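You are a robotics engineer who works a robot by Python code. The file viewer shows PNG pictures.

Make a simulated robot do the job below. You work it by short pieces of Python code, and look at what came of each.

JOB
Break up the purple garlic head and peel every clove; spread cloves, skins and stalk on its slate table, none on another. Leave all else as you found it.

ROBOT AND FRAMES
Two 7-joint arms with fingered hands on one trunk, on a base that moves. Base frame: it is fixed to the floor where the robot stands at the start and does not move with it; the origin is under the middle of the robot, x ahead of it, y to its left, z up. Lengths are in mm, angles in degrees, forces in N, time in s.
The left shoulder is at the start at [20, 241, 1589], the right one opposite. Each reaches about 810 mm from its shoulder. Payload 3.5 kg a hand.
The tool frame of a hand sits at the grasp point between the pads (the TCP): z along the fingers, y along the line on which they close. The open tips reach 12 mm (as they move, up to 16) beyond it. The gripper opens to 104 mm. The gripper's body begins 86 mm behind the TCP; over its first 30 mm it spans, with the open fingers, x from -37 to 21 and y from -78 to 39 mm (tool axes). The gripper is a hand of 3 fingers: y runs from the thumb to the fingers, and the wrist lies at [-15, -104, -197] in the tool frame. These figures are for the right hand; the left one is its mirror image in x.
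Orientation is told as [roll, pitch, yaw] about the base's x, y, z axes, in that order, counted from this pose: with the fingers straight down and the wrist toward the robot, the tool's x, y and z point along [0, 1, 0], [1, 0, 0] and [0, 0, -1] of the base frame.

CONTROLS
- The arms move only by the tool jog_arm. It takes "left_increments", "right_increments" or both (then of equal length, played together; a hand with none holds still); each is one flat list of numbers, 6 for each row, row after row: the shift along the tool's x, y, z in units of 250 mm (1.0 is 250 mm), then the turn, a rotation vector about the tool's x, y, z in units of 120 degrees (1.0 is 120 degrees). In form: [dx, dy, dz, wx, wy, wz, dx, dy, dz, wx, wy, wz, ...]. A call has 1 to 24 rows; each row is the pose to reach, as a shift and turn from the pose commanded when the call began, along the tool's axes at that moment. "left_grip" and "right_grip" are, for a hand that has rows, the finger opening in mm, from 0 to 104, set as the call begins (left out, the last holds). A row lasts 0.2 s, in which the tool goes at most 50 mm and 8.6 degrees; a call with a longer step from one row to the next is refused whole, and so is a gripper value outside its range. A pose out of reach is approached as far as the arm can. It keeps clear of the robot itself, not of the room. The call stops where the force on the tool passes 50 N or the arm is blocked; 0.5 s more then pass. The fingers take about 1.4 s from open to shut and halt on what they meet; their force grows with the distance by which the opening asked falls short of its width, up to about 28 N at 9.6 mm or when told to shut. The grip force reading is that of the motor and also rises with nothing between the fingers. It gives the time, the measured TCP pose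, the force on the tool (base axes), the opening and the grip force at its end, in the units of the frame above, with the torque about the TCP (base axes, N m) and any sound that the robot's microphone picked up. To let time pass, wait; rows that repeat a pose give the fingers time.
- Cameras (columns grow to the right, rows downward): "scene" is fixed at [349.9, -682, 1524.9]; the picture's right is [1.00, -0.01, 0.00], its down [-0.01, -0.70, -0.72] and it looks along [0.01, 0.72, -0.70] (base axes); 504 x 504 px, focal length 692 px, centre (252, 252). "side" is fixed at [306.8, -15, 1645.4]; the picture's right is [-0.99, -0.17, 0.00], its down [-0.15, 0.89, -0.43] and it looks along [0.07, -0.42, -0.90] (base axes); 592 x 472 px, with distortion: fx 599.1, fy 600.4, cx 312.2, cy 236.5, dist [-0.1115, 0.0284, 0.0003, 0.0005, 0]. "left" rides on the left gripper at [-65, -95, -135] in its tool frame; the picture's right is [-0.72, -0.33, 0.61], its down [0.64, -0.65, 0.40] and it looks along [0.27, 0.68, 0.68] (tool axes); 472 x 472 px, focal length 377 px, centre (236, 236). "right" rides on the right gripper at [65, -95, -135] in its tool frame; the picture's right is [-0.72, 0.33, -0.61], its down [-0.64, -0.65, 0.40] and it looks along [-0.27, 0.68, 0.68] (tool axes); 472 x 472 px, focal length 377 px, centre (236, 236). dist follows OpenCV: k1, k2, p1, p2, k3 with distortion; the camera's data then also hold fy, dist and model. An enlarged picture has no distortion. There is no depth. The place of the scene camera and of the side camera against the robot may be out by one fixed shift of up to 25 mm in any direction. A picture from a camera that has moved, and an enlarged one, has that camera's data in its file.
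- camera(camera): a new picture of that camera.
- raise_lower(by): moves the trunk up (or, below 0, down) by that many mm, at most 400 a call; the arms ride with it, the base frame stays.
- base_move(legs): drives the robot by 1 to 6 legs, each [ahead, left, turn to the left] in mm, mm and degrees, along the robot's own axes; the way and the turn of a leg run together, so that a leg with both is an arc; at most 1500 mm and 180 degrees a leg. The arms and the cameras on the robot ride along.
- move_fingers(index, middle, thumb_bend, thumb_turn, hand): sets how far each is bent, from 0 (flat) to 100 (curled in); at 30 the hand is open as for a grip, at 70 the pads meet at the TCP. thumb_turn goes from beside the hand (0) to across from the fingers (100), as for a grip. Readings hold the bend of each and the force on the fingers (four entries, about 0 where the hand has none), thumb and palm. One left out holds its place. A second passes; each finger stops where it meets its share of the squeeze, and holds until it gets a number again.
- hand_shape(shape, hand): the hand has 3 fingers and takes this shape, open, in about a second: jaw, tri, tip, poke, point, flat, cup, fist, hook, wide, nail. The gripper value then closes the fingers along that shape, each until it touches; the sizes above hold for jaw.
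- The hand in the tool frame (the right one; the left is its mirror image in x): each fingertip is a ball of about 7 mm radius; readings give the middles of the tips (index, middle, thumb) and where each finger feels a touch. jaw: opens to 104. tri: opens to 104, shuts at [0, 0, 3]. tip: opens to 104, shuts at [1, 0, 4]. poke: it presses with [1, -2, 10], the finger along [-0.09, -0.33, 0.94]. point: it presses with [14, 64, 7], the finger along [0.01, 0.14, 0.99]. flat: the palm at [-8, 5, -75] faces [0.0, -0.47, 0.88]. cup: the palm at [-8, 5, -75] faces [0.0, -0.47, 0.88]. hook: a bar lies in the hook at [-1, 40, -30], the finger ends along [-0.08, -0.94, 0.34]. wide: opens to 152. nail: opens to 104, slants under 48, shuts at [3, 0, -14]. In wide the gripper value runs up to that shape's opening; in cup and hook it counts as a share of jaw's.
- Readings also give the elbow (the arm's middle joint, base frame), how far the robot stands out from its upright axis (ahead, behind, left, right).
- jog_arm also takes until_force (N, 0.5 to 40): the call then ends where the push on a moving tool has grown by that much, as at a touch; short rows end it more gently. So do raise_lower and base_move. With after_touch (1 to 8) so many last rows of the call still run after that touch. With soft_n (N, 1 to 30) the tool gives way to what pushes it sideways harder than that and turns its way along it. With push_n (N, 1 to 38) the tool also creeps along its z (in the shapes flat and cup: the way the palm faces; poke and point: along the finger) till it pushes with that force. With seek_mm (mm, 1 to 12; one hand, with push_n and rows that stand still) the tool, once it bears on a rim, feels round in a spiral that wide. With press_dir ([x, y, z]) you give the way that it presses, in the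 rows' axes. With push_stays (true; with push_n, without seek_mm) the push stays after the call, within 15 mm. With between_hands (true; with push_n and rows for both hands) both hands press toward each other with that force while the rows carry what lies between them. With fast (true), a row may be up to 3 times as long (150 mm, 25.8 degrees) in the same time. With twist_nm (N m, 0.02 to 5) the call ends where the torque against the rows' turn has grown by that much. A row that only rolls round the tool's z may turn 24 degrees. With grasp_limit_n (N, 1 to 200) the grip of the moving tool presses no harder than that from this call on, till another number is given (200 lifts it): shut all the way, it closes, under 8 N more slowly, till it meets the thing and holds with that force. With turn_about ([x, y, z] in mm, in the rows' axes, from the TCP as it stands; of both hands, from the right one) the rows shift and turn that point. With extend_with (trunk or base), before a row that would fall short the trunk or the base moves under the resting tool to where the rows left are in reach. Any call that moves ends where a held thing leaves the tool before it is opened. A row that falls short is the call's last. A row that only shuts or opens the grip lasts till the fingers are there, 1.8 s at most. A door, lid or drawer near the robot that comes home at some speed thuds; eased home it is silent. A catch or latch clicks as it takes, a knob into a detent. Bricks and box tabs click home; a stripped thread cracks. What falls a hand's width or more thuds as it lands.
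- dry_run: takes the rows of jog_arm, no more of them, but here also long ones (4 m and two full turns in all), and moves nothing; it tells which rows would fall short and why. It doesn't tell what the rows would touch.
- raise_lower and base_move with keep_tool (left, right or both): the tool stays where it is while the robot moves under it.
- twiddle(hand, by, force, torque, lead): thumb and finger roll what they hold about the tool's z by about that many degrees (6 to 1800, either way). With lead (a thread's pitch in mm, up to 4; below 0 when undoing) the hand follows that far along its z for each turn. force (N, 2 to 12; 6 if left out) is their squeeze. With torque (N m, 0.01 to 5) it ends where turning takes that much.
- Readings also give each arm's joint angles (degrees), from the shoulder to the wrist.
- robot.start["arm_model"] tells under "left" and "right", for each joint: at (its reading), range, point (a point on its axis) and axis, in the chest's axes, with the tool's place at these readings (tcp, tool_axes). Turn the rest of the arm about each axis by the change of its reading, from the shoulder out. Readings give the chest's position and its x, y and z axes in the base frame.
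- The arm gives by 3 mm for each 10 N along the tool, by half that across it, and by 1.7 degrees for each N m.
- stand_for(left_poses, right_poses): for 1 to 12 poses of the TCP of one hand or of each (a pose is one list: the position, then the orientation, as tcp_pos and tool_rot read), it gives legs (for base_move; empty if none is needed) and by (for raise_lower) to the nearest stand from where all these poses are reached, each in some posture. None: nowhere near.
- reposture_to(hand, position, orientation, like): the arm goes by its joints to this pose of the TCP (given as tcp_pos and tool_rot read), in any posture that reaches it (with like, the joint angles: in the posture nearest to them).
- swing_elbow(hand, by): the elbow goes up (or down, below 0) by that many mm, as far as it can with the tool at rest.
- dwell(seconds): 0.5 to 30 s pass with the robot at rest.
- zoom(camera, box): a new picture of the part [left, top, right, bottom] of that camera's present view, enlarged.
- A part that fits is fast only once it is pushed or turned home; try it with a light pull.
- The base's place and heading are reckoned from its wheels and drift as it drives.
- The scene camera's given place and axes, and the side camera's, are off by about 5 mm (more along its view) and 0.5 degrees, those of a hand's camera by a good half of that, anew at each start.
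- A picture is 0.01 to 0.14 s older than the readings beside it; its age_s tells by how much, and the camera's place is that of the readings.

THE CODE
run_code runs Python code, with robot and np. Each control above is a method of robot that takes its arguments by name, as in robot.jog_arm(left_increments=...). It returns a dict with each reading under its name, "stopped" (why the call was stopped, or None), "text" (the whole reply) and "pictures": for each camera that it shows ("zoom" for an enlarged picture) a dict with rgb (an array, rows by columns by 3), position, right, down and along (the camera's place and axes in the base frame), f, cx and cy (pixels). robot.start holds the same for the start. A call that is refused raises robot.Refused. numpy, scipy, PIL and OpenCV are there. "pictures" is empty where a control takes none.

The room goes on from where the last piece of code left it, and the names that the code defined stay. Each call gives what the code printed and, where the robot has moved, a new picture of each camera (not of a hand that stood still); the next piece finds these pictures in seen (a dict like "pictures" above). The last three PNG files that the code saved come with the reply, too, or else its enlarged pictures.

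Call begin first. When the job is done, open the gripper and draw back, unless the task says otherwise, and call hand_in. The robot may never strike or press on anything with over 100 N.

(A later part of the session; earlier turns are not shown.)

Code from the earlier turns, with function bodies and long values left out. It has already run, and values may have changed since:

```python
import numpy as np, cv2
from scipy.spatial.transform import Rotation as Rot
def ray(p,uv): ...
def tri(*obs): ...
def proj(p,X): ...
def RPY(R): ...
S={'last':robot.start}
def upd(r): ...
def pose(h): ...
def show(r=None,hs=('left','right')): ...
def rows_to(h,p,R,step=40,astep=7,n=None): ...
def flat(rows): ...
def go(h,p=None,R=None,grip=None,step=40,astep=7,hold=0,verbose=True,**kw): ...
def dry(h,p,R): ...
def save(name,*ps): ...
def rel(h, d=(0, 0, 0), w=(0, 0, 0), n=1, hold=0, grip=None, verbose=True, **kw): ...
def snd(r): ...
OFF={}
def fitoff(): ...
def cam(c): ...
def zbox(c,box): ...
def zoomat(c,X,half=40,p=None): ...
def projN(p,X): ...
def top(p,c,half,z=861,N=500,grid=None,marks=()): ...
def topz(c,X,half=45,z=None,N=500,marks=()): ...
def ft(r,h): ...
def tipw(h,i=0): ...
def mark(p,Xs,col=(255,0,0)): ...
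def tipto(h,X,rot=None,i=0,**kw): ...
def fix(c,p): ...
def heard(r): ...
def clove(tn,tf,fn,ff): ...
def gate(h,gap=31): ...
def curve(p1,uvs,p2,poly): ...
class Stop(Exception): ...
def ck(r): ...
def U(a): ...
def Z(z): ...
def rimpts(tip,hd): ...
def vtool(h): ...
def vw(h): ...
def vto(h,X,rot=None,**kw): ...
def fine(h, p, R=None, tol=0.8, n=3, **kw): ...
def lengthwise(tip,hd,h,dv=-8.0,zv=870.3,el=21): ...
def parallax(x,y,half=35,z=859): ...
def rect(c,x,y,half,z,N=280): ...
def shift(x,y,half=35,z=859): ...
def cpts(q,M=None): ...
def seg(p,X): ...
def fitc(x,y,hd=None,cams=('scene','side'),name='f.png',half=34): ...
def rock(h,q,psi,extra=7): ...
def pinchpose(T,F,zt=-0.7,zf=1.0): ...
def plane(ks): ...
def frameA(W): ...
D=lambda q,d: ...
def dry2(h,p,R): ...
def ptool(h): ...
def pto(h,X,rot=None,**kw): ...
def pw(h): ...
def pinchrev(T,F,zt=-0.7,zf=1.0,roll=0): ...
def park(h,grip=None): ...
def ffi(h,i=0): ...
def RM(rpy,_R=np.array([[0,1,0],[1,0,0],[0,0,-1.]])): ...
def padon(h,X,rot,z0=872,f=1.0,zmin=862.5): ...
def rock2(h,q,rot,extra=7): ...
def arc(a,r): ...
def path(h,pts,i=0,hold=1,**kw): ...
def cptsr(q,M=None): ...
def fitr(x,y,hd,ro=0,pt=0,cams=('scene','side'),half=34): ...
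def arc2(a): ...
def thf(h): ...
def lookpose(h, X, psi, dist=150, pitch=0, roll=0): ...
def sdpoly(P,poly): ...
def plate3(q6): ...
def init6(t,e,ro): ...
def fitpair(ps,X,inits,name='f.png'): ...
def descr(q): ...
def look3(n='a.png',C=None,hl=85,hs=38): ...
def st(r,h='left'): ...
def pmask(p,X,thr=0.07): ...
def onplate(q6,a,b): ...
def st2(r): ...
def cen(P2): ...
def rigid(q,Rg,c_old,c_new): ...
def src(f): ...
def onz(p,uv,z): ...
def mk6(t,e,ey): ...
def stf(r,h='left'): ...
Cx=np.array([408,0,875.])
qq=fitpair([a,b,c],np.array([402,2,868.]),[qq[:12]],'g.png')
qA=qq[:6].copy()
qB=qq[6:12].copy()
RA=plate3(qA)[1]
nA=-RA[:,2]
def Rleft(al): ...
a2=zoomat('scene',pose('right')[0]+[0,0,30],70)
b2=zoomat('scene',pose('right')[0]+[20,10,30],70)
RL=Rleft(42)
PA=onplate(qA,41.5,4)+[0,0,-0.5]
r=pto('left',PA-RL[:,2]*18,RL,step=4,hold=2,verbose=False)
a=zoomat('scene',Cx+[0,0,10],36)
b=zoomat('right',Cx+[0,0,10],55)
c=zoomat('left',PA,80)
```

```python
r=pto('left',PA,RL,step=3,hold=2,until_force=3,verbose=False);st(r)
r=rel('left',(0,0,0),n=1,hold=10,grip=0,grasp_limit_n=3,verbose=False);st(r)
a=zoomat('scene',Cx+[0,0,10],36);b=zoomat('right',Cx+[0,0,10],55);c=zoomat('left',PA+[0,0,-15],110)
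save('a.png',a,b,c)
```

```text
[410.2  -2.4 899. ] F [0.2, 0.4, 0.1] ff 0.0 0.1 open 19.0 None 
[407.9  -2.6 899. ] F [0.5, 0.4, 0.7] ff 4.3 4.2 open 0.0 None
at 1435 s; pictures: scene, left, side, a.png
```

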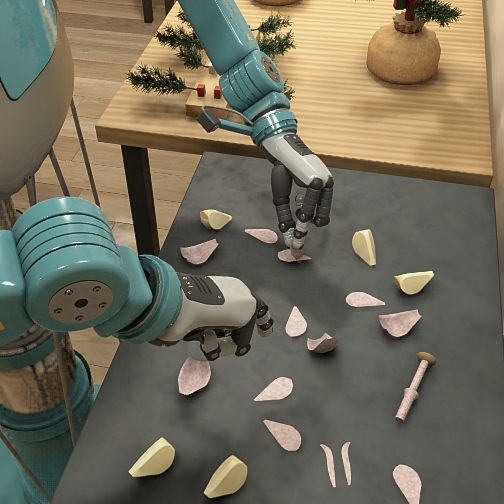

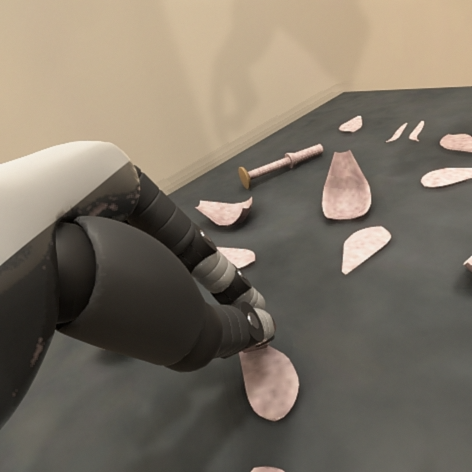

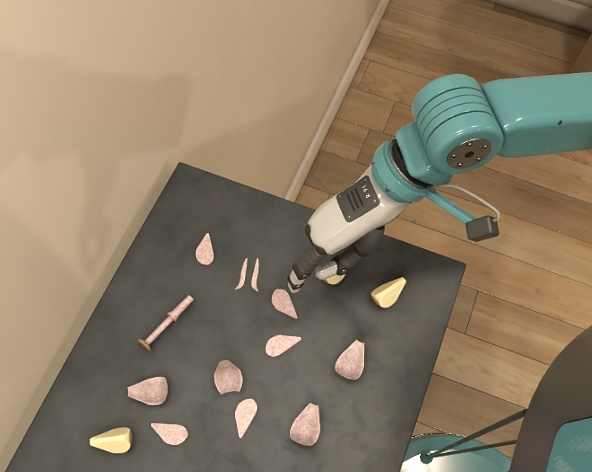

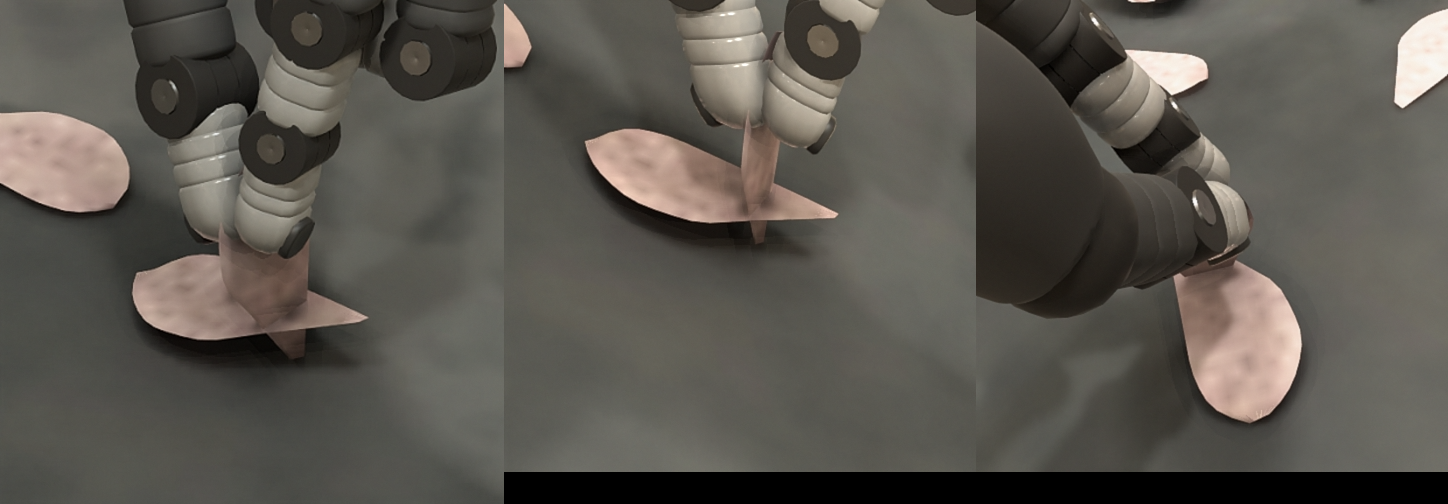

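```python
from scipy.optimize import least_squares
def ptfit(q,obs):
    # obs: list of (plate 0/1, a, b, pic, uv, off); rigid fit of the pair
    c0=q[:3].copy()
    def mk(x): return rigid(q,Rot.from_rotvec(x[3:]).as_matrix(),c0,c0+x[:3])
    def res(x):
        o=mk(x);return np.concatenate([(proj(p,onplate(o[6*j:6*j+6],a_,b_))-np.array(uv))*np.linalg.norm(p['position']-c0)/p['f'] for j,a_,b_,p,uv in obs])
    s=least_squares(res,np.zeros(6));print('rms',np.sqrt(np.mean(s.fun**2)).round(2));return mk(s.x)
def draw(q,ps,name='f.png',X=()):
    ims=[]
    for p in ps:
        im=mark(p,X)
        for j,col in((0,(0,255,0)),(6,(0,128,255))):
            cv2.polylines(im,[np.array([proj(p,x) for x in plate3(q[j:j+6])[0]]).astype('i4')],True,col,1)
        ims.append(im)
    save(name,*ims)
q1=ptfit(qq[:12],[(1,0.2,-0.8,a,(367,319)),(1,0.2,-0.8,b,(333,215)),(1,50.6,0,a,(135,274)),(1,50.6,0,b,(82,143)),(1,50.6,0,c,(274,423)),(0,0.4,-1,a,(297,358)),(0,0.4,-1,b,(254,243)),(1,30,-15.8,c,(325,338))])
descr(q1);draw(q1,[a,b,c],X=[pw('left')])
```

```text
rms 2.26
P tip [421.    0.2 858.1] ex [-0.42, -0.02, 0.91] ey [0.72, 0.6, 0.35] n [-0.55, 0.8, -0.24] zmin 858.0 zmax 904.5 cross at 12.2 [415.8  -0.  869.2] seam in plate [-0.01, 1.0, -0.0]
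Q tip [427.7  -7.6 874. ] ex [-0.75, 0.59, -0.3] ey [0.53, 0.81, 0.26] n [0.39, 0.04, -0.92] zmin 857.8 zmax 874.1 cross at 14.4 [416.8   0.8 869.7] seam in plate [-0.29, 0.96, -0.0]
seam dir [0.72, 0.6, 0.34] angle 87.96530516584339
at 1435 s; pictures: f.png
```

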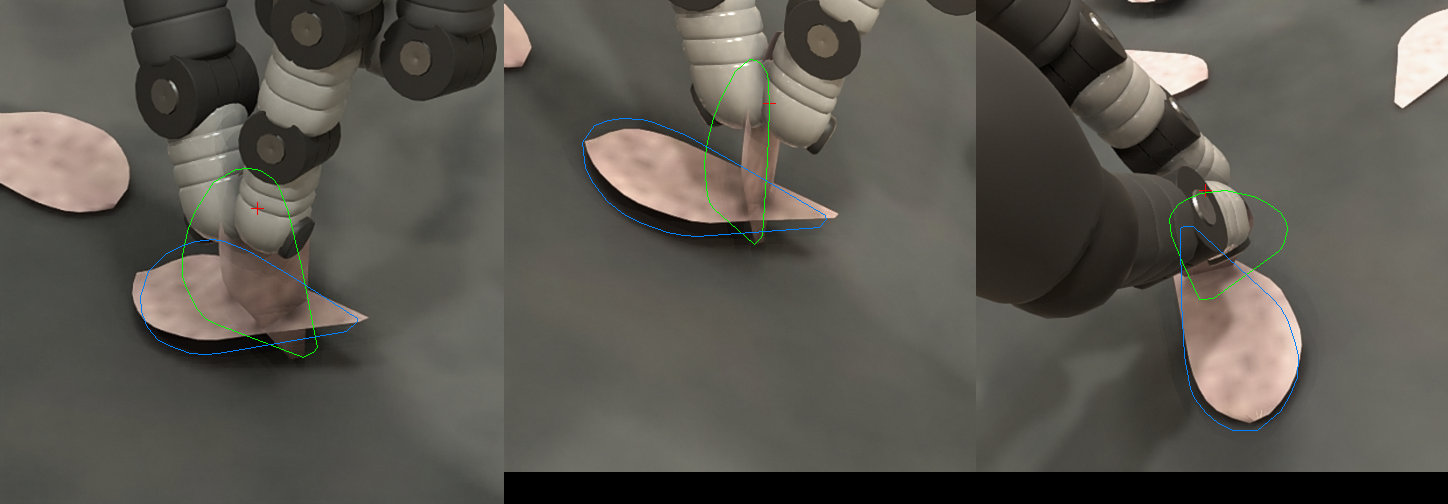

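```python
def pdist(P,poly):
    A_=poly;B_=np.roll(poly,-1,0);d=B_-A_
    t=np.clip(((P[:,None]-A_)*d).sum(-1)/((d*d).sum(-1)+1e-9),0,1)
    return np.linalg.norm(P[:,None]-(A_+t[...,None]*d),axis=-1).min(1)
def edgefit(q,obs,free=False,tries=8):
    c0=q[:3].copy();pics=[]
    for j,p,pts in obs:
        if not any(p is x for x in pics):pics.append(p)
    ix=lambda p:[i for i,x in enumerate(pics) if x is p][0]
    def mk(x):
        o=q[:12].copy()
        if free:
            Ra=plate3(o[:6])[1];J=onplate(o[:6],12,-1)
            o[:3]+=Ra[:,0]*x[6]+Ra[:,1]*x[7]
            Rg=Rot.from_rotvec(Ra[:,2]*x[8]+Ra[:,1]*x[9]).as_matrix()
            o[:6]=rigid(o,Rg,J,J)[:6]
        return rigid(o,Rot.from_rotvec(x[3:6]).as_matrix(),c0,c0+x[:3])
    def res(x):
        o=mk(x);out=[];offs=np.r_[0,0,x[10:]].reshape(-1,2)
        for j,p,pts in obs:
            s=np.linalg.norm(p['position']-c0)/p['f']
            poly=np.array([proj(p,w) for w in plate3(o[6*j:6*j+6])[0]])*s+offs[ix(p)]
            out.append(pdist(np.array(pts,float)*s,poly))
        return np.concatenate(out+[0.2*x[10:],0.05*x[6:10]*[1,1,20,20]])
    rng=np.random.default_rng(0);best=None
    for k in range(tries):
        x0=np.zeros(10+2*(len(pics)-1));x0[3:6]=rng.normal(0,0.15,3)*(k>0)
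        s=least_squares(res,x0,max_nfev=60)
        if best is None or s.cost<best.cost:best=s
    print('rms',np.sqrt(np.mean(best.fun**2)).round(2),'x',best.x[6:].round(2).tolist());return mk(best.x)
obs=[(1,a,[(367,319),(320,328),(270,334),(210,339),(170,334),(142,322),(133,295),(136,274),(155,266),(185,255),(215,255),(308,290),(340,305)]),
(0,a,[(220,240),(221,280),(240,305),(260,321),(275,340),(290,357),(303,357),(305,335),(308,290),(309,250)]),
(1,b,[(333,215),(280,220),(240,221),(200,222),(160,215),(120,198),(97,178),(82,145),(100,137),(120,128),(150,131),(190,147),(235,168),(275,185),(305,198)]),
(0,b,[(242,125),(237,175),(246,207),(251,242),(260,241),(265,220),(271,195),(275,145)]),
(1,c,[(199,276),(205,330),(211,370),(230,403),(250,417),(274,423),(295,408),(315,380),(325,345),(320,322),(305,295),(285,275),(260,262)])]
q1=edgefit(qq[:12],obs,free=True);descr(q1);draw(q1,[a,b,c],X=[pw('left')])
```

```text
rms 0.39 x [0.69, -0.0, 0.01, 0.07, 1.8, -0.33, -1.82, 0.25]
P tip [418.3  -2.1 859.1] ex [-0.18, 0.15, 0.97] ey [0.74, 0.67, 0.03] n [-0.65, 0.72, -0.23] zmin 859.1 zmax 908.3 cross at 11.6 [416.2  -0.4 870.4] seam in plate [0.0, 1.0, -0.0]
Q tip [429.2  -6.5 874.2] ex [-0.83, 0.49, -0.26] ey [0.52, 0.85, -0.05] n [0.2, -0.18, -0.96] zmin 860.9 zmax 874.2 cross at 14.4 [417.2   0.6 870.4] seam in plate [-0.29, 0.96, 0.0]
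seam dir [0.74, 0.67, 0.03] angle 88.21042027042553
at 1435 s; pictures: f.png
```

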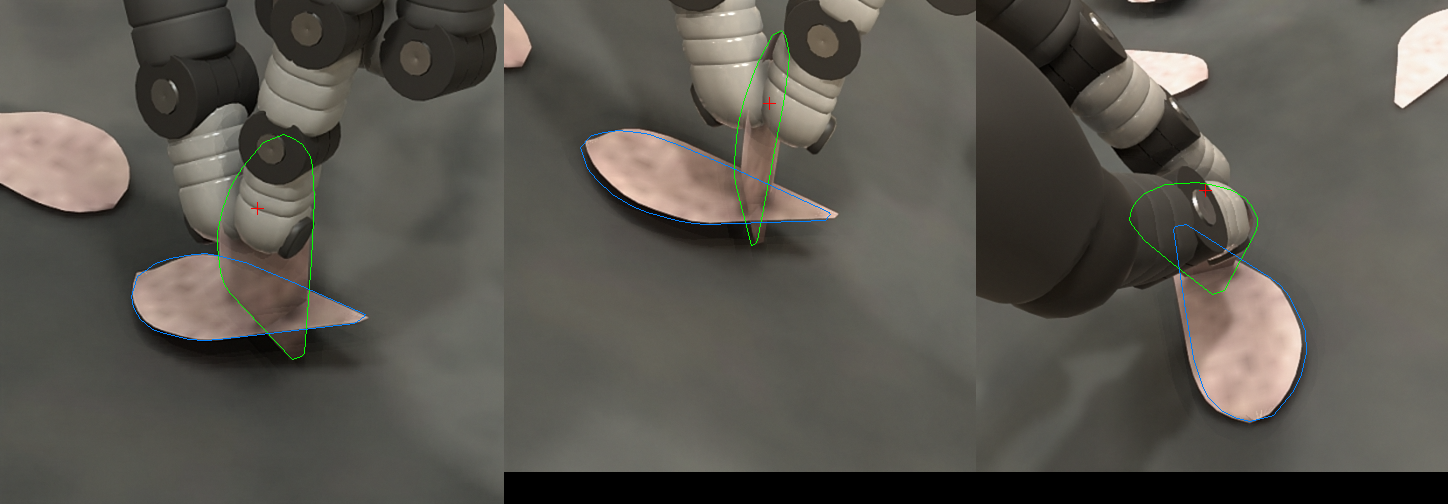

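```python
tR=np.array(S['last']['right_fingertips'][0])
for X in([405,-5,872],[430,-20,872]):
  for ps in(10,25,40,55):
    R_=RM([0,-3,ps]);print(ps,end=' ');dry2('right',np.array(X)-R_@tR,R_)
p,R=pose('left')
for X in([410,0,903],[435,-15,903]):
  for yw in(20,35,50):
    Rn=Rot.from_euler('z',yw,degrees=True).as_matrix()@R;print(yw,end=' ');dry2('left',np.array(X),Rn)
```

```text
10 right [344. -29. 869.]  every row is in reach
25 right [353. -44. 869.]  every row is in reach
40 right [365. -56. 869.]  every row is in reach
55 right [379. -65. 869.]  every row is in reach
10 right [369. -44. 869.]  every row is in reach
25 right [378. -59. 869.]  every row is in reach
40 right [390. -71. 869.]  every row is in reach
55 right [404. -80. 869.]  every row is in reach
20 left [410   0 903]  every row is in reach
35 left [410   0 903]  every row is in reach
50 left [410   0 903]  every row is in reach
20 left [435 -15 903]  every row is in reach
35 left [435 -15 903]  every row is in reach
50 left [435 -15 903]  every row is in reach
at 1435 s; pictures: scene, side
```

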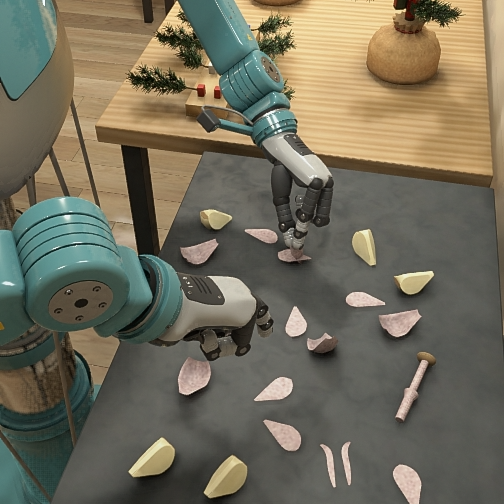

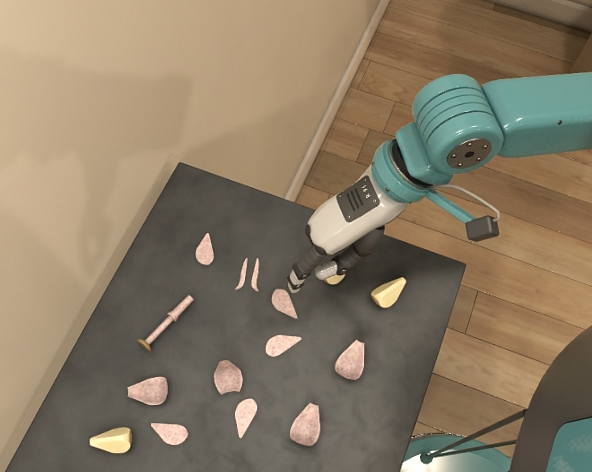

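```python
p,R=pose('left');P0=pw('left')
Rz=Rot.from_euler('z',35,degrees=True).as_matrix()
r=rel('left',(0,0,4),n=2,verbose=False)
P1=np.array([410,-8,P0[2]+4])
r=pto('left',P1,Rz@R,step=3,astep=4,hold=2,verbose=False);st(r)
r=rel('left',(0,0,-4.5),n=9,until_force=2,verbose=False);st(r)
q1=rigid(q1,Rz,P0,pw('left'))
r=rel('left',(0,0,0),n=1,hold=12,grip=20,verbose=False);st(r)
p,R=pose('left')
r=rel('left',-R[:,2]*40,n=8,hold=3,verbose=False);st(r)
Cx=onplate(q1[6:],22,-2)+[0,0,6]
a=zoomat('scene',Cx,30);b=zoomat('right',Cx,55);c=zoomat('left',Cx,100)
qq=fitpair([a,b,c],onplate(q1[6:],30,-2),[q1],'f.png')
```

```text
[409.2  -9.2 903.3] F [0.5, 0.8, -0.3] ff 4.2 4.2 open 0.0 None 
[408.9  -9.4 899.8] F [0.1, 0.2, 0.5] ff 4.7 4.3 open 0.0 None 
[410.3  -8.2 899.7] F [-0.3, 0.4, -0.1] ff 0.1 0.0 open 19.1 None 
[400.9  10.8 933. ] F [0.2, 0.1, 0.3] ff 0.0 0.0 open 19.1 None 
Traceback (most recent call last):
  File "code335", line 12, in <module>
    a=zoomat('scene',Cx,30);b=zoomat('right',Cx,55);c=zoomat('left',Cx,100)
  File "code21", line 20, in zoomat
    p=p or cam(c)
           ~~~^^^
  File "code21", line 17, in cam
    def cam(c): return fix(c,robot.camera(camera=c)['pictures'][c])
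                       ~~~^^^^^^^^^^^^^^^^^^^^^^^^^^^^^^^^^^^^^^^^^
  File "code38", line 6, in fix
    if c in OFF: p['position']=P0[c]['position']+OFF[c]
                               ~~^^^
IndexError: only integers, slices (`:`), ellipsis (`...`), numpy.newaxis (`None`) and integer or boolean arrays are valid indices
at 1446 s; pictures: scene, left, side
```

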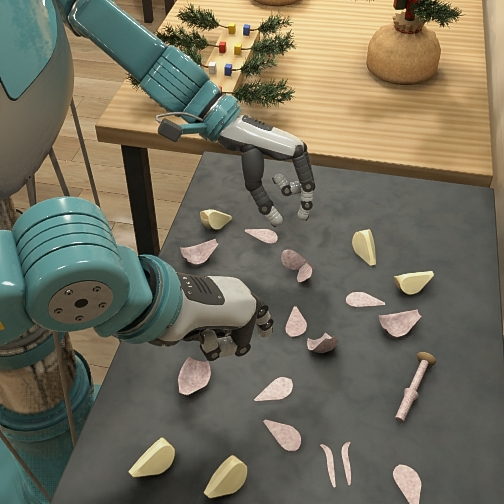

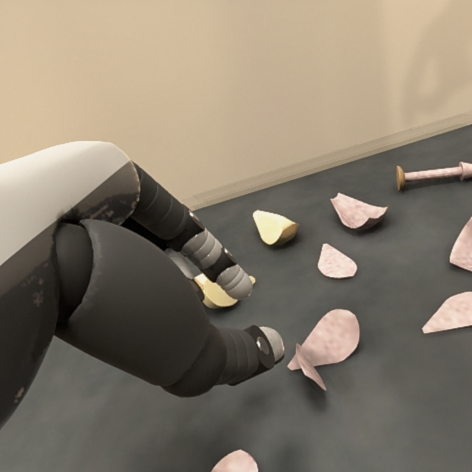

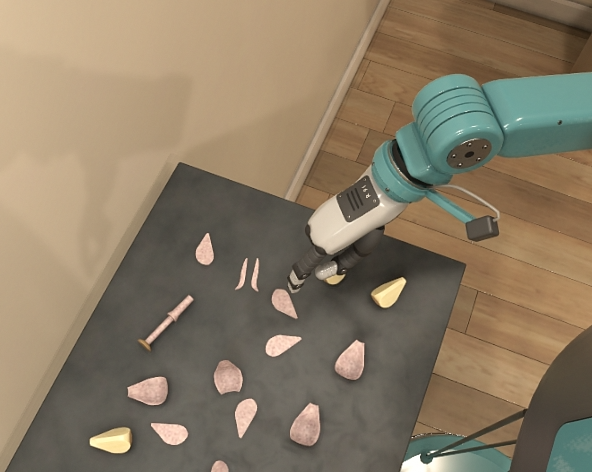

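```python
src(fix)
print({c:robot.start['pictures'][c]['position'] for c in('scene','side')},OFF)
P0={'scene':{'position':np.array([349.9,-682,1524.9])},'side':{'position':np.array([306.8,-15,1645.4])}}
print(a['position'],cam('scene')['position'])
Cx=np.array([412,-15,875.])
a=zoomat('scene',Cx,30);b=zoomat('right',Cx,55);c=zoomat('left',Cx,90)
save('a.png',a,b,c)
```

```text
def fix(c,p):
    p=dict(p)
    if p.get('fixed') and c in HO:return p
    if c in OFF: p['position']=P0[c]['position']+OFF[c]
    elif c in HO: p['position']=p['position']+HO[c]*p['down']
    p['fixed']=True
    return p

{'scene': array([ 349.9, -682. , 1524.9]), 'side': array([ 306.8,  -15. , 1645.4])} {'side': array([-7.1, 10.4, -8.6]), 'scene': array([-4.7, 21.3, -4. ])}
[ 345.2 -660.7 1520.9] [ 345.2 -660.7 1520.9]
at 1446 s; pictures: a.png
```

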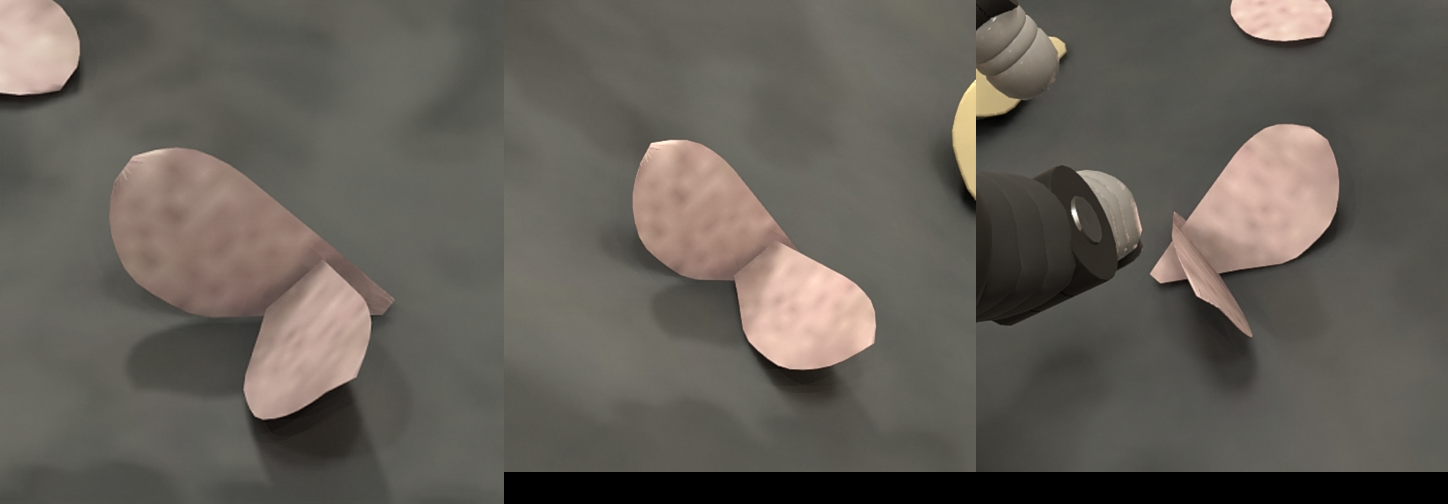

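```python
ins=[]
tA=q1[:3].copy();tA[2]=860
for ang in(50,70,90):
    ax=np.array([0.97,-0.1,0]);ins.append(rigid(q1,Rot.from_rotvec(ax*np.radians(ang)).as_matrix(),onplate(q1[:6],12,-2),np.array([417,-8,868.])))
qq=fitpair([a,b,c],np.array([412,-15,870.]),ins,'f.png')
```

```text
rms 0.32 offs [ 0.5 -0.4 -0.1  0.8]
P tip [419.4  -0.7 864.2] ex [0.04, -0.96, 0.29] ey [0.71, 0.23, 0.66] n [-0.7, 0.18, 0.69] zmin 861.6 zmax 883.1 cross at 12.0 [419.8 -12.1 867.6] seam in plate [-0.03, 1.0, -0.0]
Q tip [434.6 -13.7 862.4] ex [-0.89, 0.14, 0.43] ey [0.45, 0.32, 0.83] n [-0.02, 0.94, -0.35] zmin 860.6 zmax 889.2 cross at 15.0 [421.2 -11.6 868.8] seam in plate [-0.31, 0.95, 0.0]
seam dir [0.71, 0.26, 0.66] angle 86.78012439438459
at 1446 s; pictures: f.png
```

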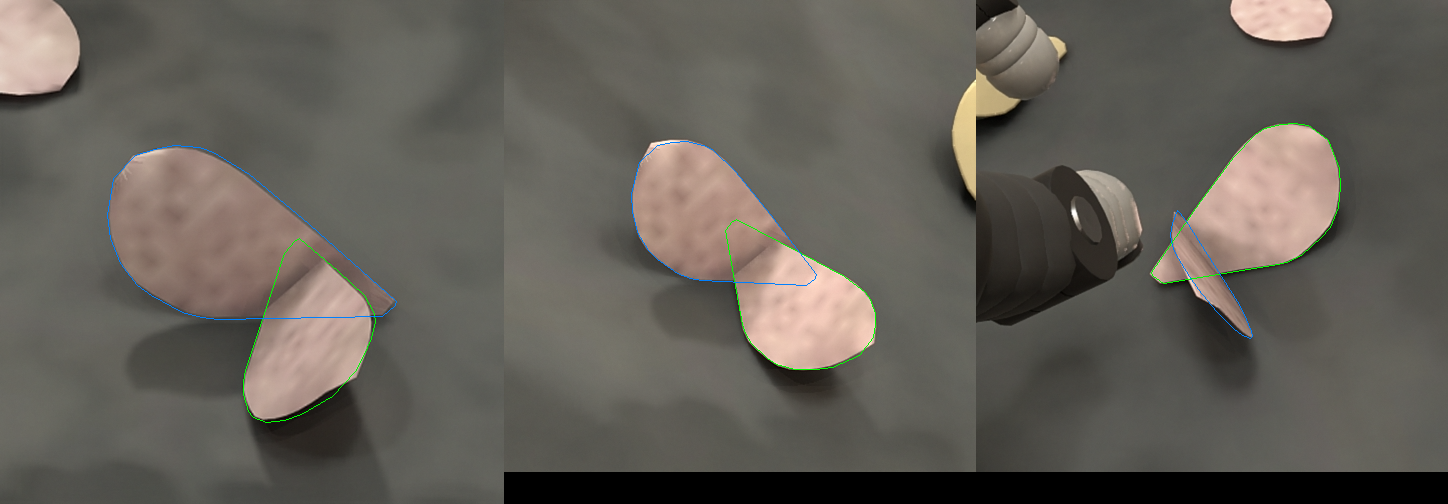

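```python
qA=qq[:6].copy();qB=qq[6:12].copy();RA=plate3(qA)[1];RB=plate3(qB)[1]
yB=-RB[:,2];uB=np.array([0,0,1.])-yB*yB[2];uB/=np.linalg.norm(uB)
RLg=np.stack([np.cross(yB,-uB),yB,-uB],1);print(RLg.round(2))
GB=onplate(qB,41,-0.5);print(GB)
dry2('left',GB+uB*40,RLg);dry2('left',GB+uB*3,RLg)
Cw=np.array([420,-20,915.])
def dirv(t):return np.array([np.cos(np.radians(t)),np.sin(np.radians(t)),0])
for th in(185,170,155,140,125):
    print('B',th,end=' ');dry2('left',Cw+27*dirv(th),[45,0,th-270])
for th in(255,270,290,310,330):
    print('A',th,end=' ');dry2('right',Cw+27*dirv(th),[48,0,th-270])
```

```text
[[ 1.   0.   0. ]
 [ 0.  -0.9 -0.3]
 [ 0.   0.3 -0.9]]
[397.8  -8.2 879.6]
left [397.   6. 917.]  every row is in reach
left [398.  -7. 882.]  every row is in reach
B 185 left [393. -22. 915.] [ 45.   0. -85.] every row is in reach
B 170 left [393. -15. 915.] [  45.    0. -100.] every row is in reach
B 155 left [396.  -9. 915.] [  45.    0. -115.] every row is in reach
B 140 left [399.  -3. 915.] [  45.    0. -130.] every row is in reach
B 125 left [405.   2. 915.] [  45.    0. -145.] every row is in reach
A 255 right [413. -46. 915.] [ 48.   0. -15.] every row is in reach
A 270 right [420. -47. 915.] [48.  0.  0.] every row is in reach
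A 290 right [429. -45. 915.] [48.  0. 20.] every row is in reach
A 310 right [437. -41. 915.] [48.  0. 40.] right hand would fall short: row 6 (row 6: the arm is stretched; short by 4.0 mm and 1.0 degrees; the last pose is in reach with the trunk moved by -100.0 mm; with extend
A 330 right [443. -34. 915.] [48.  0. 60.] right hand would fall short: row 6 (row 6: the arm is stretched; short by 43.0 mm and 9.0 degrees; the last pose is in reach with the trunk moved by -150.0 mm; with exten
at 1446 s; pictures: scene, side
```

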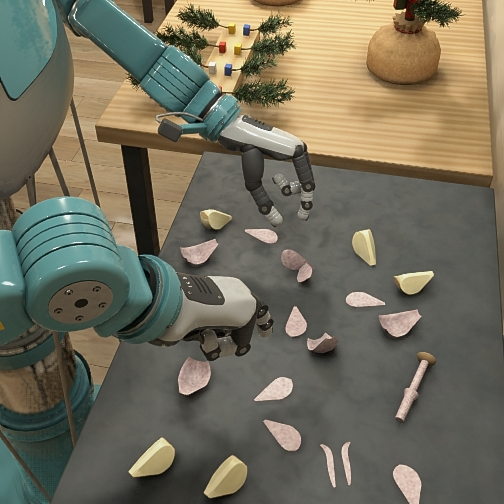

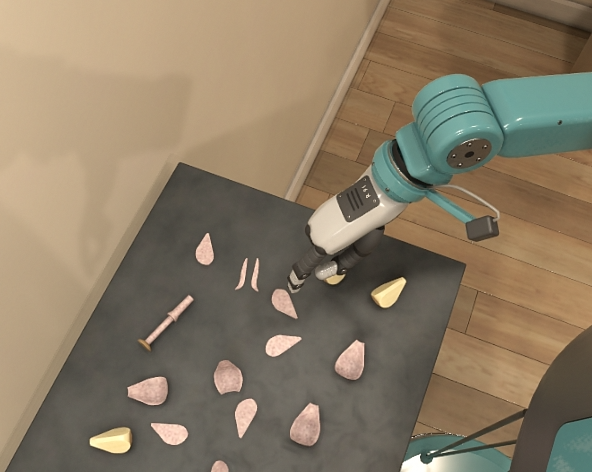

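```python
r=rel('left',(0,0,30),n=3,verbose=False,grasp_limit_n=200)
r=upd(robot.hand_shape(shape='jaw',hand='left'))
r=upd(robot.hand_shape(shape='jaw',hand='right'))
r=rel('right',(0,0,0),n=1,hold=6,grip=16,verbose=False)
r=rel('left',(0,0,0),n=1,hold=6,grip=16,verbose=False);print(r['left_fingertips'],r['right_fingertips'])
def jt(h):
    f=np.array(S['last'][h+'_fingertips']);return np.array([f[2][0],(f[2][1]+(f[0][1]+f[1][1])/2)/2,f[:,2].mean()])
def jto(h,X,R_,**kw):
    R_=RM(R_) if np.shape(R_)==(3,) else R_
    return go(h,np.array(X,float)-R_@jt(h),R_,**kw)
def jw(h):
    p_,R_=pose(h);return p_+R_@jt(h)
def sj(r,h):print(h,np.round(jw(h),1),'F',r[h+'_wrist_force'],'T',r[h+'_ft_torque'],'ff',r[h+'_finger forces'],'open',r[h+'_opening'],heard(r),(r['stopped'] or '')[:50],[l[:90] for l in r['text'].split('\n') if 'short' in l])
r=jto('left',GB+uB*70,RLg,step=20,astep=7,hold=1,verbose=False);sj(r,'left')
r=jto('left',GB+uB*24,RLg,step=6,hold=2,verbose=False);sj(r,'left')
a=zoomat('scene',Cx+[-5,0,10],36);b=zoomat('right',Cx+[-5,0,10],55);c=zoomat('left',Cx,100)
save('a.png',mark(a,[GB,jw('left')]),mark(b,[GB,jw('left')]),mark(c,[GB,jw('left')]))
```

```text
[[-5.9, 15.2, 4.0], [10.9, 15.8, 3.8], [-0.1, -15.7, 2.9]] [[6.4, 14.9, 4.5], [-11.6, 15.1, 4.0], [-0.3, -15.6, 2.6]]
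left [397.2  16.2 946.1] F [-0.2, 0.1, -0.3] T [-0.03, 0.0, 0.0] ff [0.0, 0.1, 0.0, 0.0, 0.1, 0.1] open 15.5 None  []
left [396.6   3.  901.2] F [0.6, 0.0, -0.3] T [0.02, 0.03, 0.02] ff [0.0, 0.1, 0.0, 0.0, 0.0, 0.0] open 15.5 None  []
at 1461 s; pictures: scene, right, left, side, a.png
```

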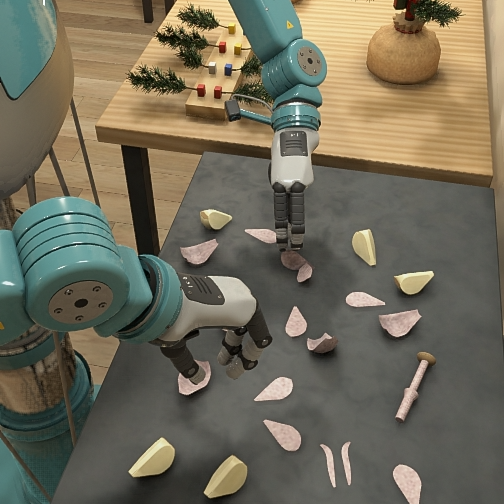

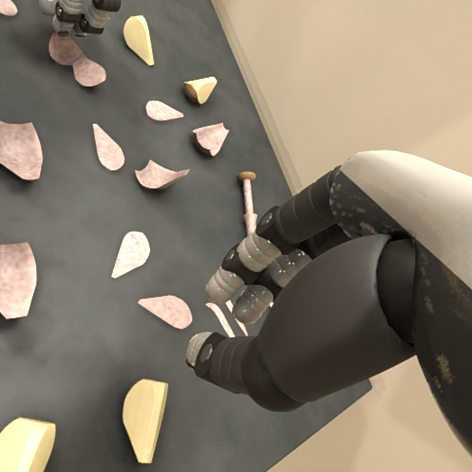

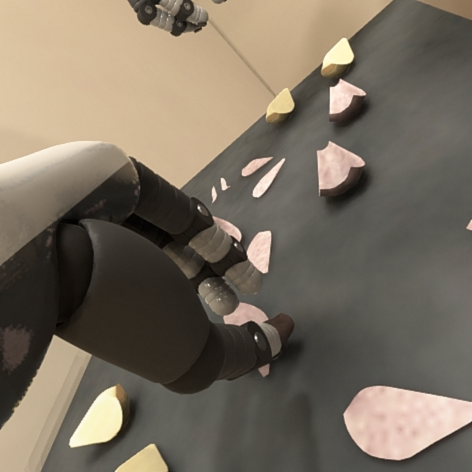

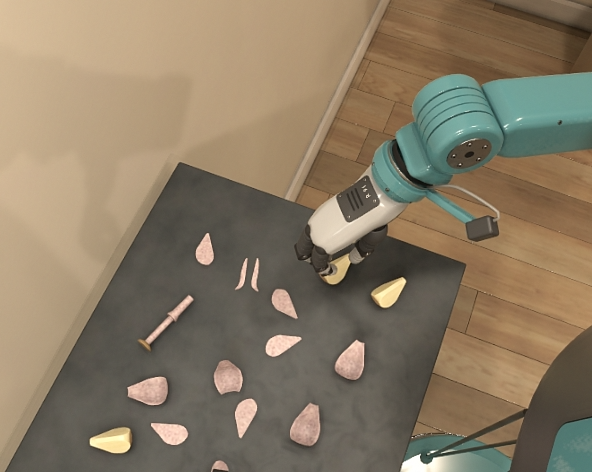

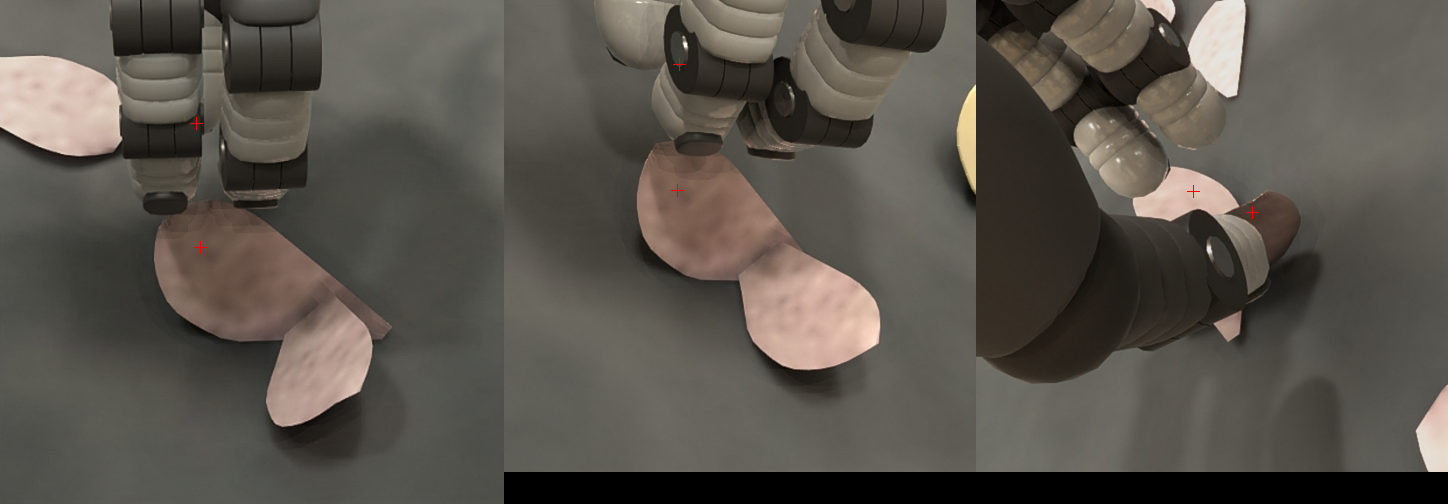

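```python
GB2=GB+np.array([2.2,0,0])-uB*1.5
r=jto('left',GB2,RLg,step=3,hold=2,until_force=3,verbose=False);sj(r,'left')
r=jto('left',GB2,RLg,step=3,hold=2,verbose=False);sj(r,'left')
a0=zoomat('scene',Cx+[-5,0,10],36)
r=rel('left',(0,0,0),n=1,hold=12,grip=0,grasp_limit_n=4,verbose=False);sj(r,'left');print(r['left_fingertips'],r.get('left_touch'))
a=zoomat('scene',Cx+[-5,0,10],36);b=zoomat('right',Cx+[-5,0,10],55);c=zoomat('left',Cx,100)
save('a.png',a0,a);save('b.png',b,c)
```

```text
left [400.1 -10.8 878.7] F [-0.7, 0.1, 0.1] T [0.0, -0.02, 0.02] ff [0.0, 0.0, 0.1, 0.0, 0.0, 0.1] open 15.5 None  []
left [400.7  -8.6 877.7] F [0.1, -1.2, 0.1] T [0.0, -0.01, 0.0] ff [0.1, 0.1, 0.0, 0.1, 0.1, 0.0] open 15.5 None  []
left [400.4  -6.9 877.2] F [0.7, 1.0, -0.3] T [0.0, 0.04, -0.02] ff [2.3, 1.2, 0.0, 0.1, 3.5, 0.0] open 0.0 None  []
[[-6.2, 3.8, 4.1], [10.9, 4.7, 3.5], [-0.5, -8.1, 3.1]] [[-6.1, -1.7, 3.9], [11.8, -1.4, 3.6], [0.6, -2.1, 3.3]]
at 1468 s; pictures: scene, left, side, a.png, b.png
```

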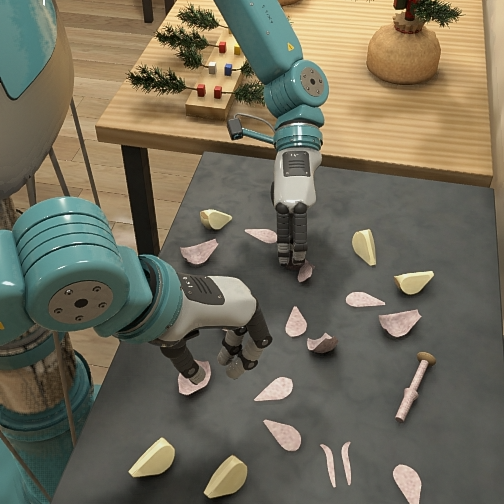

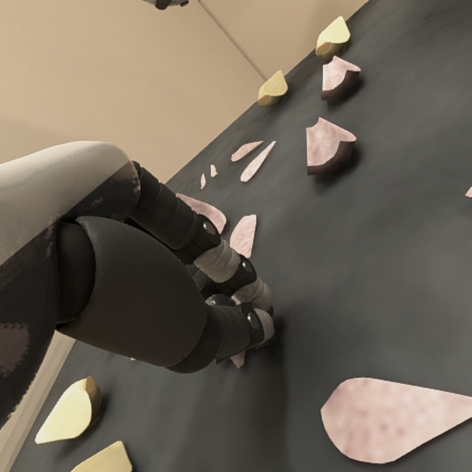

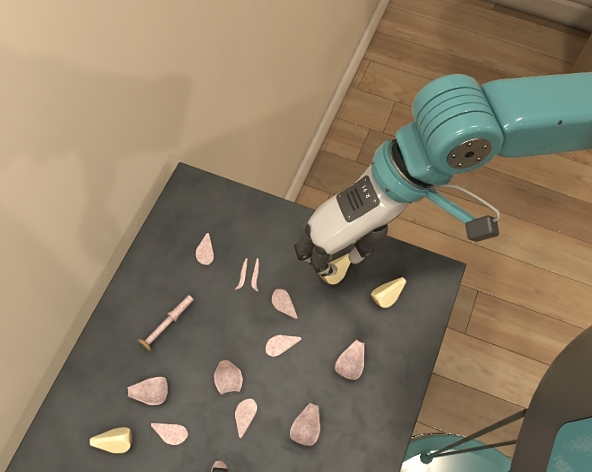

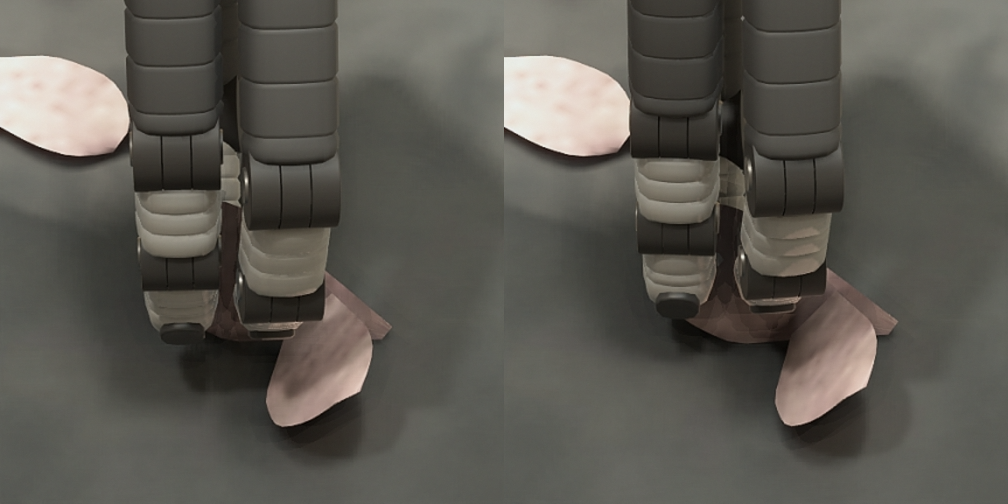

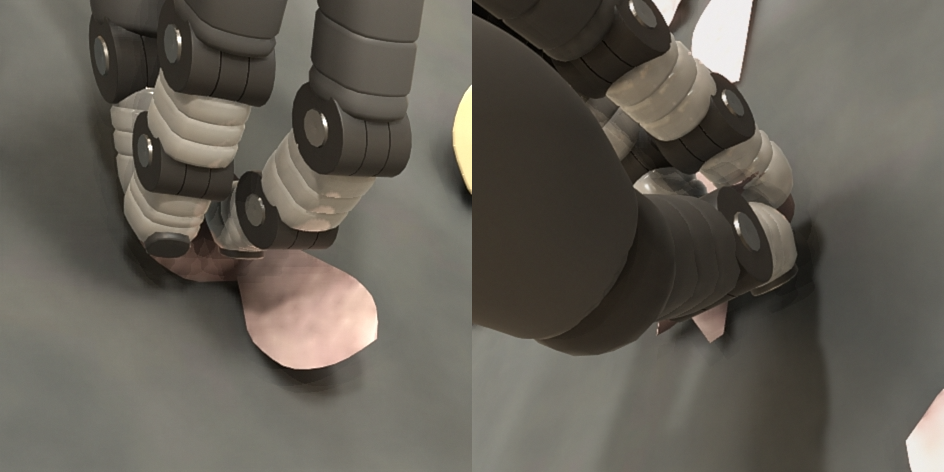

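```python
pL,RL=pose('left');q_g=qq[:12].copy();pLg,RLgg=pL.copy(),RL.copy()
def qnow():
    p_,R_=pose('left');return rigid(q_g,R_@RLgg.T,pLg,p_)
sv=np.cross(RA[:,2],RB[:,2]);sv/=np.linalg.norm(sv);sv*=np.sign(sv[2])
bp=RB[:,0]-sv*(sv@RB[:,0]);bp/=np.linalg.norm(bp)
F1=np.stack([bp,np.cross(sv,bp),sv],1)
def Ft(th):return np.stack([dirv(th),dirv(th+90),[0,0,1.]],1)
Jx=onplate(qB,15,-1.5)
Cw=np.array([420,-20,908.])
def Lpose(th,C=None):
    Rg=Ft(th)@F1.T;C=Cw if C is None else C
    return C+Rg@(pLg-Jx),Rg@RLgg
r=rel('left',(0,0,25),n=5,verbose=False);sj(r,'left')
r=go('left',*Lpose(165),step=8,astep=5,hold=2,verbose=False);sj(r,'left');show(r,'left')
for g in(8,15):
    r=rel('left',(0,0,0),n=1,hold=5,grip=0,grasp_limit_n=g,verbose=False);sj(r,'left');print(r['left_fingertips'],r.get('left_touch'))
Cx=Cw+[-5,-10,0]
a=zoomat('scene',Cx,36);b=zoomat('right',Cx,55);c=zoomat('left',Cx,100)
draw(qnow(),[a,b,c],'a.png')
```

```text
left [399.5  -6.5 902. ] F [-0.8, -0.9, -0.8] T [-0.01, -0.04, 0.04] ff [2.3, 1.2, 0.1, 0.0, 3.5, 0.0] open 0.0 None  []
left [400.6 -13.2 901.8] F [-0.1, -0.9, -0.1] T [0.01, 0.03, 0.0] ff [2.3, 1.1, 0.0, 0.0, 3.5, 0.0] open 0.0 None  []
t 1471.6 stopped None {}
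  left p [398.0, -14.5, 904.7] rot [45.6, -0.1, -104.9] F [-0.1, -0.9, -0.1] T [0.01, 0.03, 0.0] open 0.0 gf 4.3 ff [2.3, 1.1, 0.0, 0.0, 3.5, 0.0]
left [400.9 -13.4 902.7] F [-0.1, 0.6, 0.1] T [-0.02, 0.02, -0.02] ff [4.9, 2.2, 0.0, 0.1, 7.0, 0.1] open 0.0 None  []
[[-6.2, 3.2, 4.1], [10.5, 3.6, 2.5], [0.0, -6.7, 3.1]] [[-5.0, -1.6, 3.6], [11.6, -0.6, 3.2], [-0.4, -1.9, 3.1]]
left [401.  -13.8 902.8] F [0.1, -0.2, -0.4] T [0.02, 0.01, -0.03] ff [9.0, 4.5, 0.0, 0.0, 13.6, 0.1] open 0.0 None  []
[[-5.8, 4.5, 4.1], [10.0, 3.6, 3.6], [0.3, -6.7, 2.6]] [[-5.4, -1.1, 4.1], [9.8, -0.8, 2.3], [-0.3, -1.3, 3.1]]
at 1474 s; pictures: scene, left, side, a.png
```

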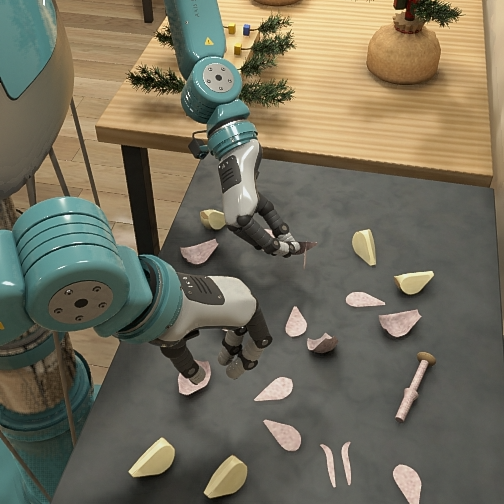

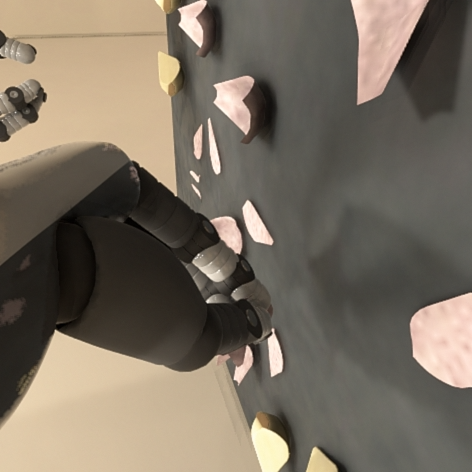

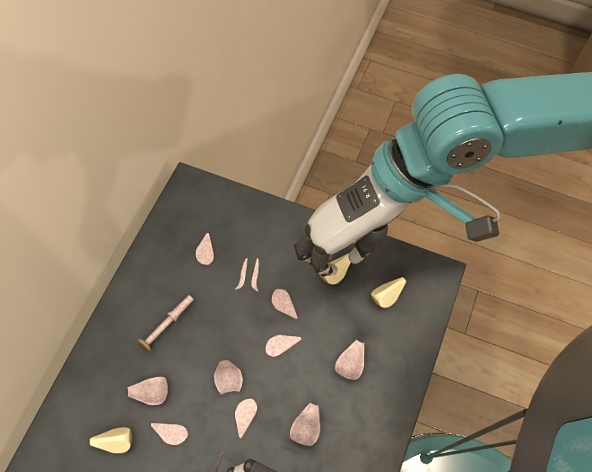

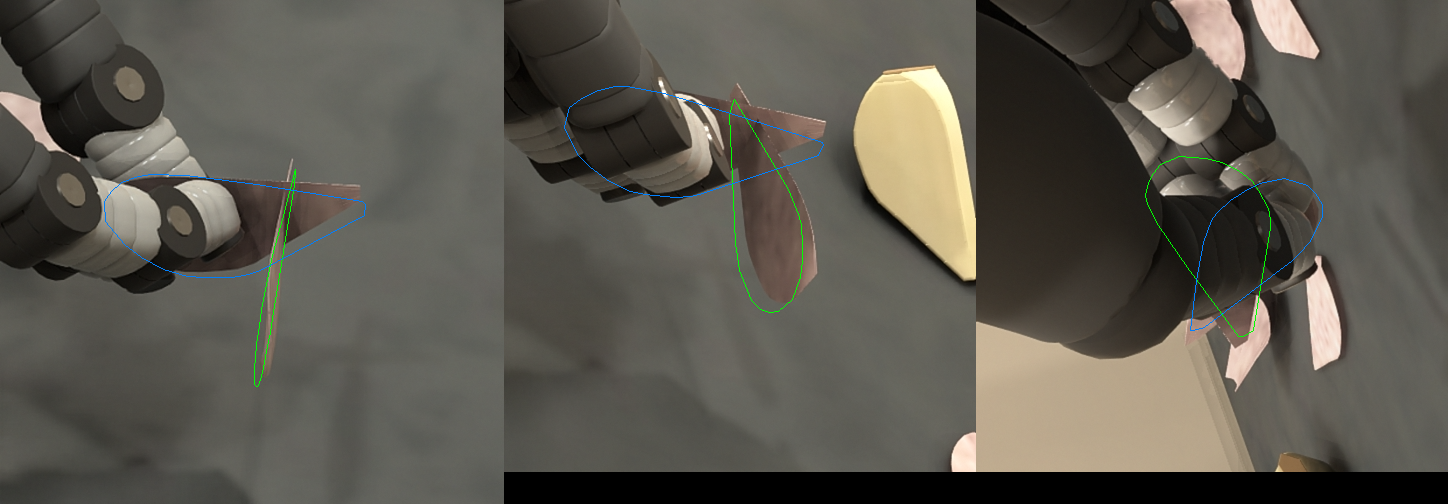

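```python
obs=[(1,a,[(140,175),(250,180),(360,186),(360,199),(320,220),(285,243),(260,262),(235,270),(200,272)]),
(0,a,[(291,160),(280,210),(272,260),(266,320),(265,377),(270,370)]),
(1,b,[(180,94),(250,108),(322,122),(320,138),(278,155)]),
(0,b,[(233,84),(230,130),(229,170),(232,220),(238,260),(250,285),(268,298),(295,292),(312,273),(311,240),(302,205),(275,155),(250,110)])]
q2=edgefit(qnow(),obs,free=False,tries=3);descr(q2);draw(q2,[a,b],'f.png')
qA=q2[:6];RA2=plate3(qA)[1]
yA=-RA2[:,2];yA*=np.sign(yA[0])
def Rright(al):
    z=-(RA2[:,1]*np.cos(np.radians(al))+RA2[:,0]*np.sin(np.radians(al)));return np.stack([np.cross(yA,z),yA,z],1)
RRg=Rright(50);print(RRg.round(2))
GA=onplate(qA,36.5,-0.5);print(GA)
for nm,dx in(('index',6),('middle',-11)):
    X=GA+RRg[:,0]*dx;print(nm,(RA2.T@(X-qA[:3])).round(1))
r=jto('right',GA-RRg[:,2]*80,RRg,step=30,astep=7,hold=1,verbose=False);sj(r,'right')
r=jto('right',GA-RRg[:,2]*30,RRg,step=6,hold=2,until_force=3,verbose=False);sj(r,'right')
a=zoomat('scene',Cx,45);b=zoomat('right',Cx,110);c=cam('left')
draw(q2,[a,b,c],'a.png',X=[GA,jw('right')])
```

```text
rms 0.59 x [0.0, -0.0, 0.0, -0.0, -0.96, -1.23]
P tip [421.5 -10.3 913. ] ex [-0.15, -0.99, -0.06] ey [-0.03, -0.06, 1.0] n [-0.99, 0.15, -0.02] zmin 895.5 zmax 921.4 cross at 12.0 [419.8 -22.1 912.3] seam in plate [-0.03, 1.0, 0.0]
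Q tip [433.6 -25.2 919.1] ex [-0.92, 0.2, -0.33] ey [-0.33, 0.04, 0.94] n [0.2, 0.98, 0.03] zmin 892.4 zmax 919.8 cross at 15.0 [419.7 -22.1 914.1] seam in plate [-0.31, 0.95, -0.0]
seam dir [-0.03, -0.03, 1.0] angle 86.7801243943846
[[ 0.1  1.   0.1]
 [ 0.6 -0.1  0.8]
 [ 0.8  0.  -0.6]]
[416.2 -46.3 910.3]
index [32.6  4.1 -0. ]
middle [43.6 -8.9 -0. ]
right [ 406.7 -110.3  957.5] F [0.8, -0.5, 0.1] T [-0.02, -0.01, 0.01] ff [0.0, 0.0, 0.0, 0.0, 0.0, 0.1] open 16.9 None  []
right [410.9 -71.1 927.5] F [-0.3, 0.1, 0.8] T [0.0, -0.01, -0.03] ff [0.0, 0.0, 0.1, 0.1, 0.0, 0.1] open 16.9 None  []
at 1479 s; pictures: scene, right, side, f.png, a.png
```

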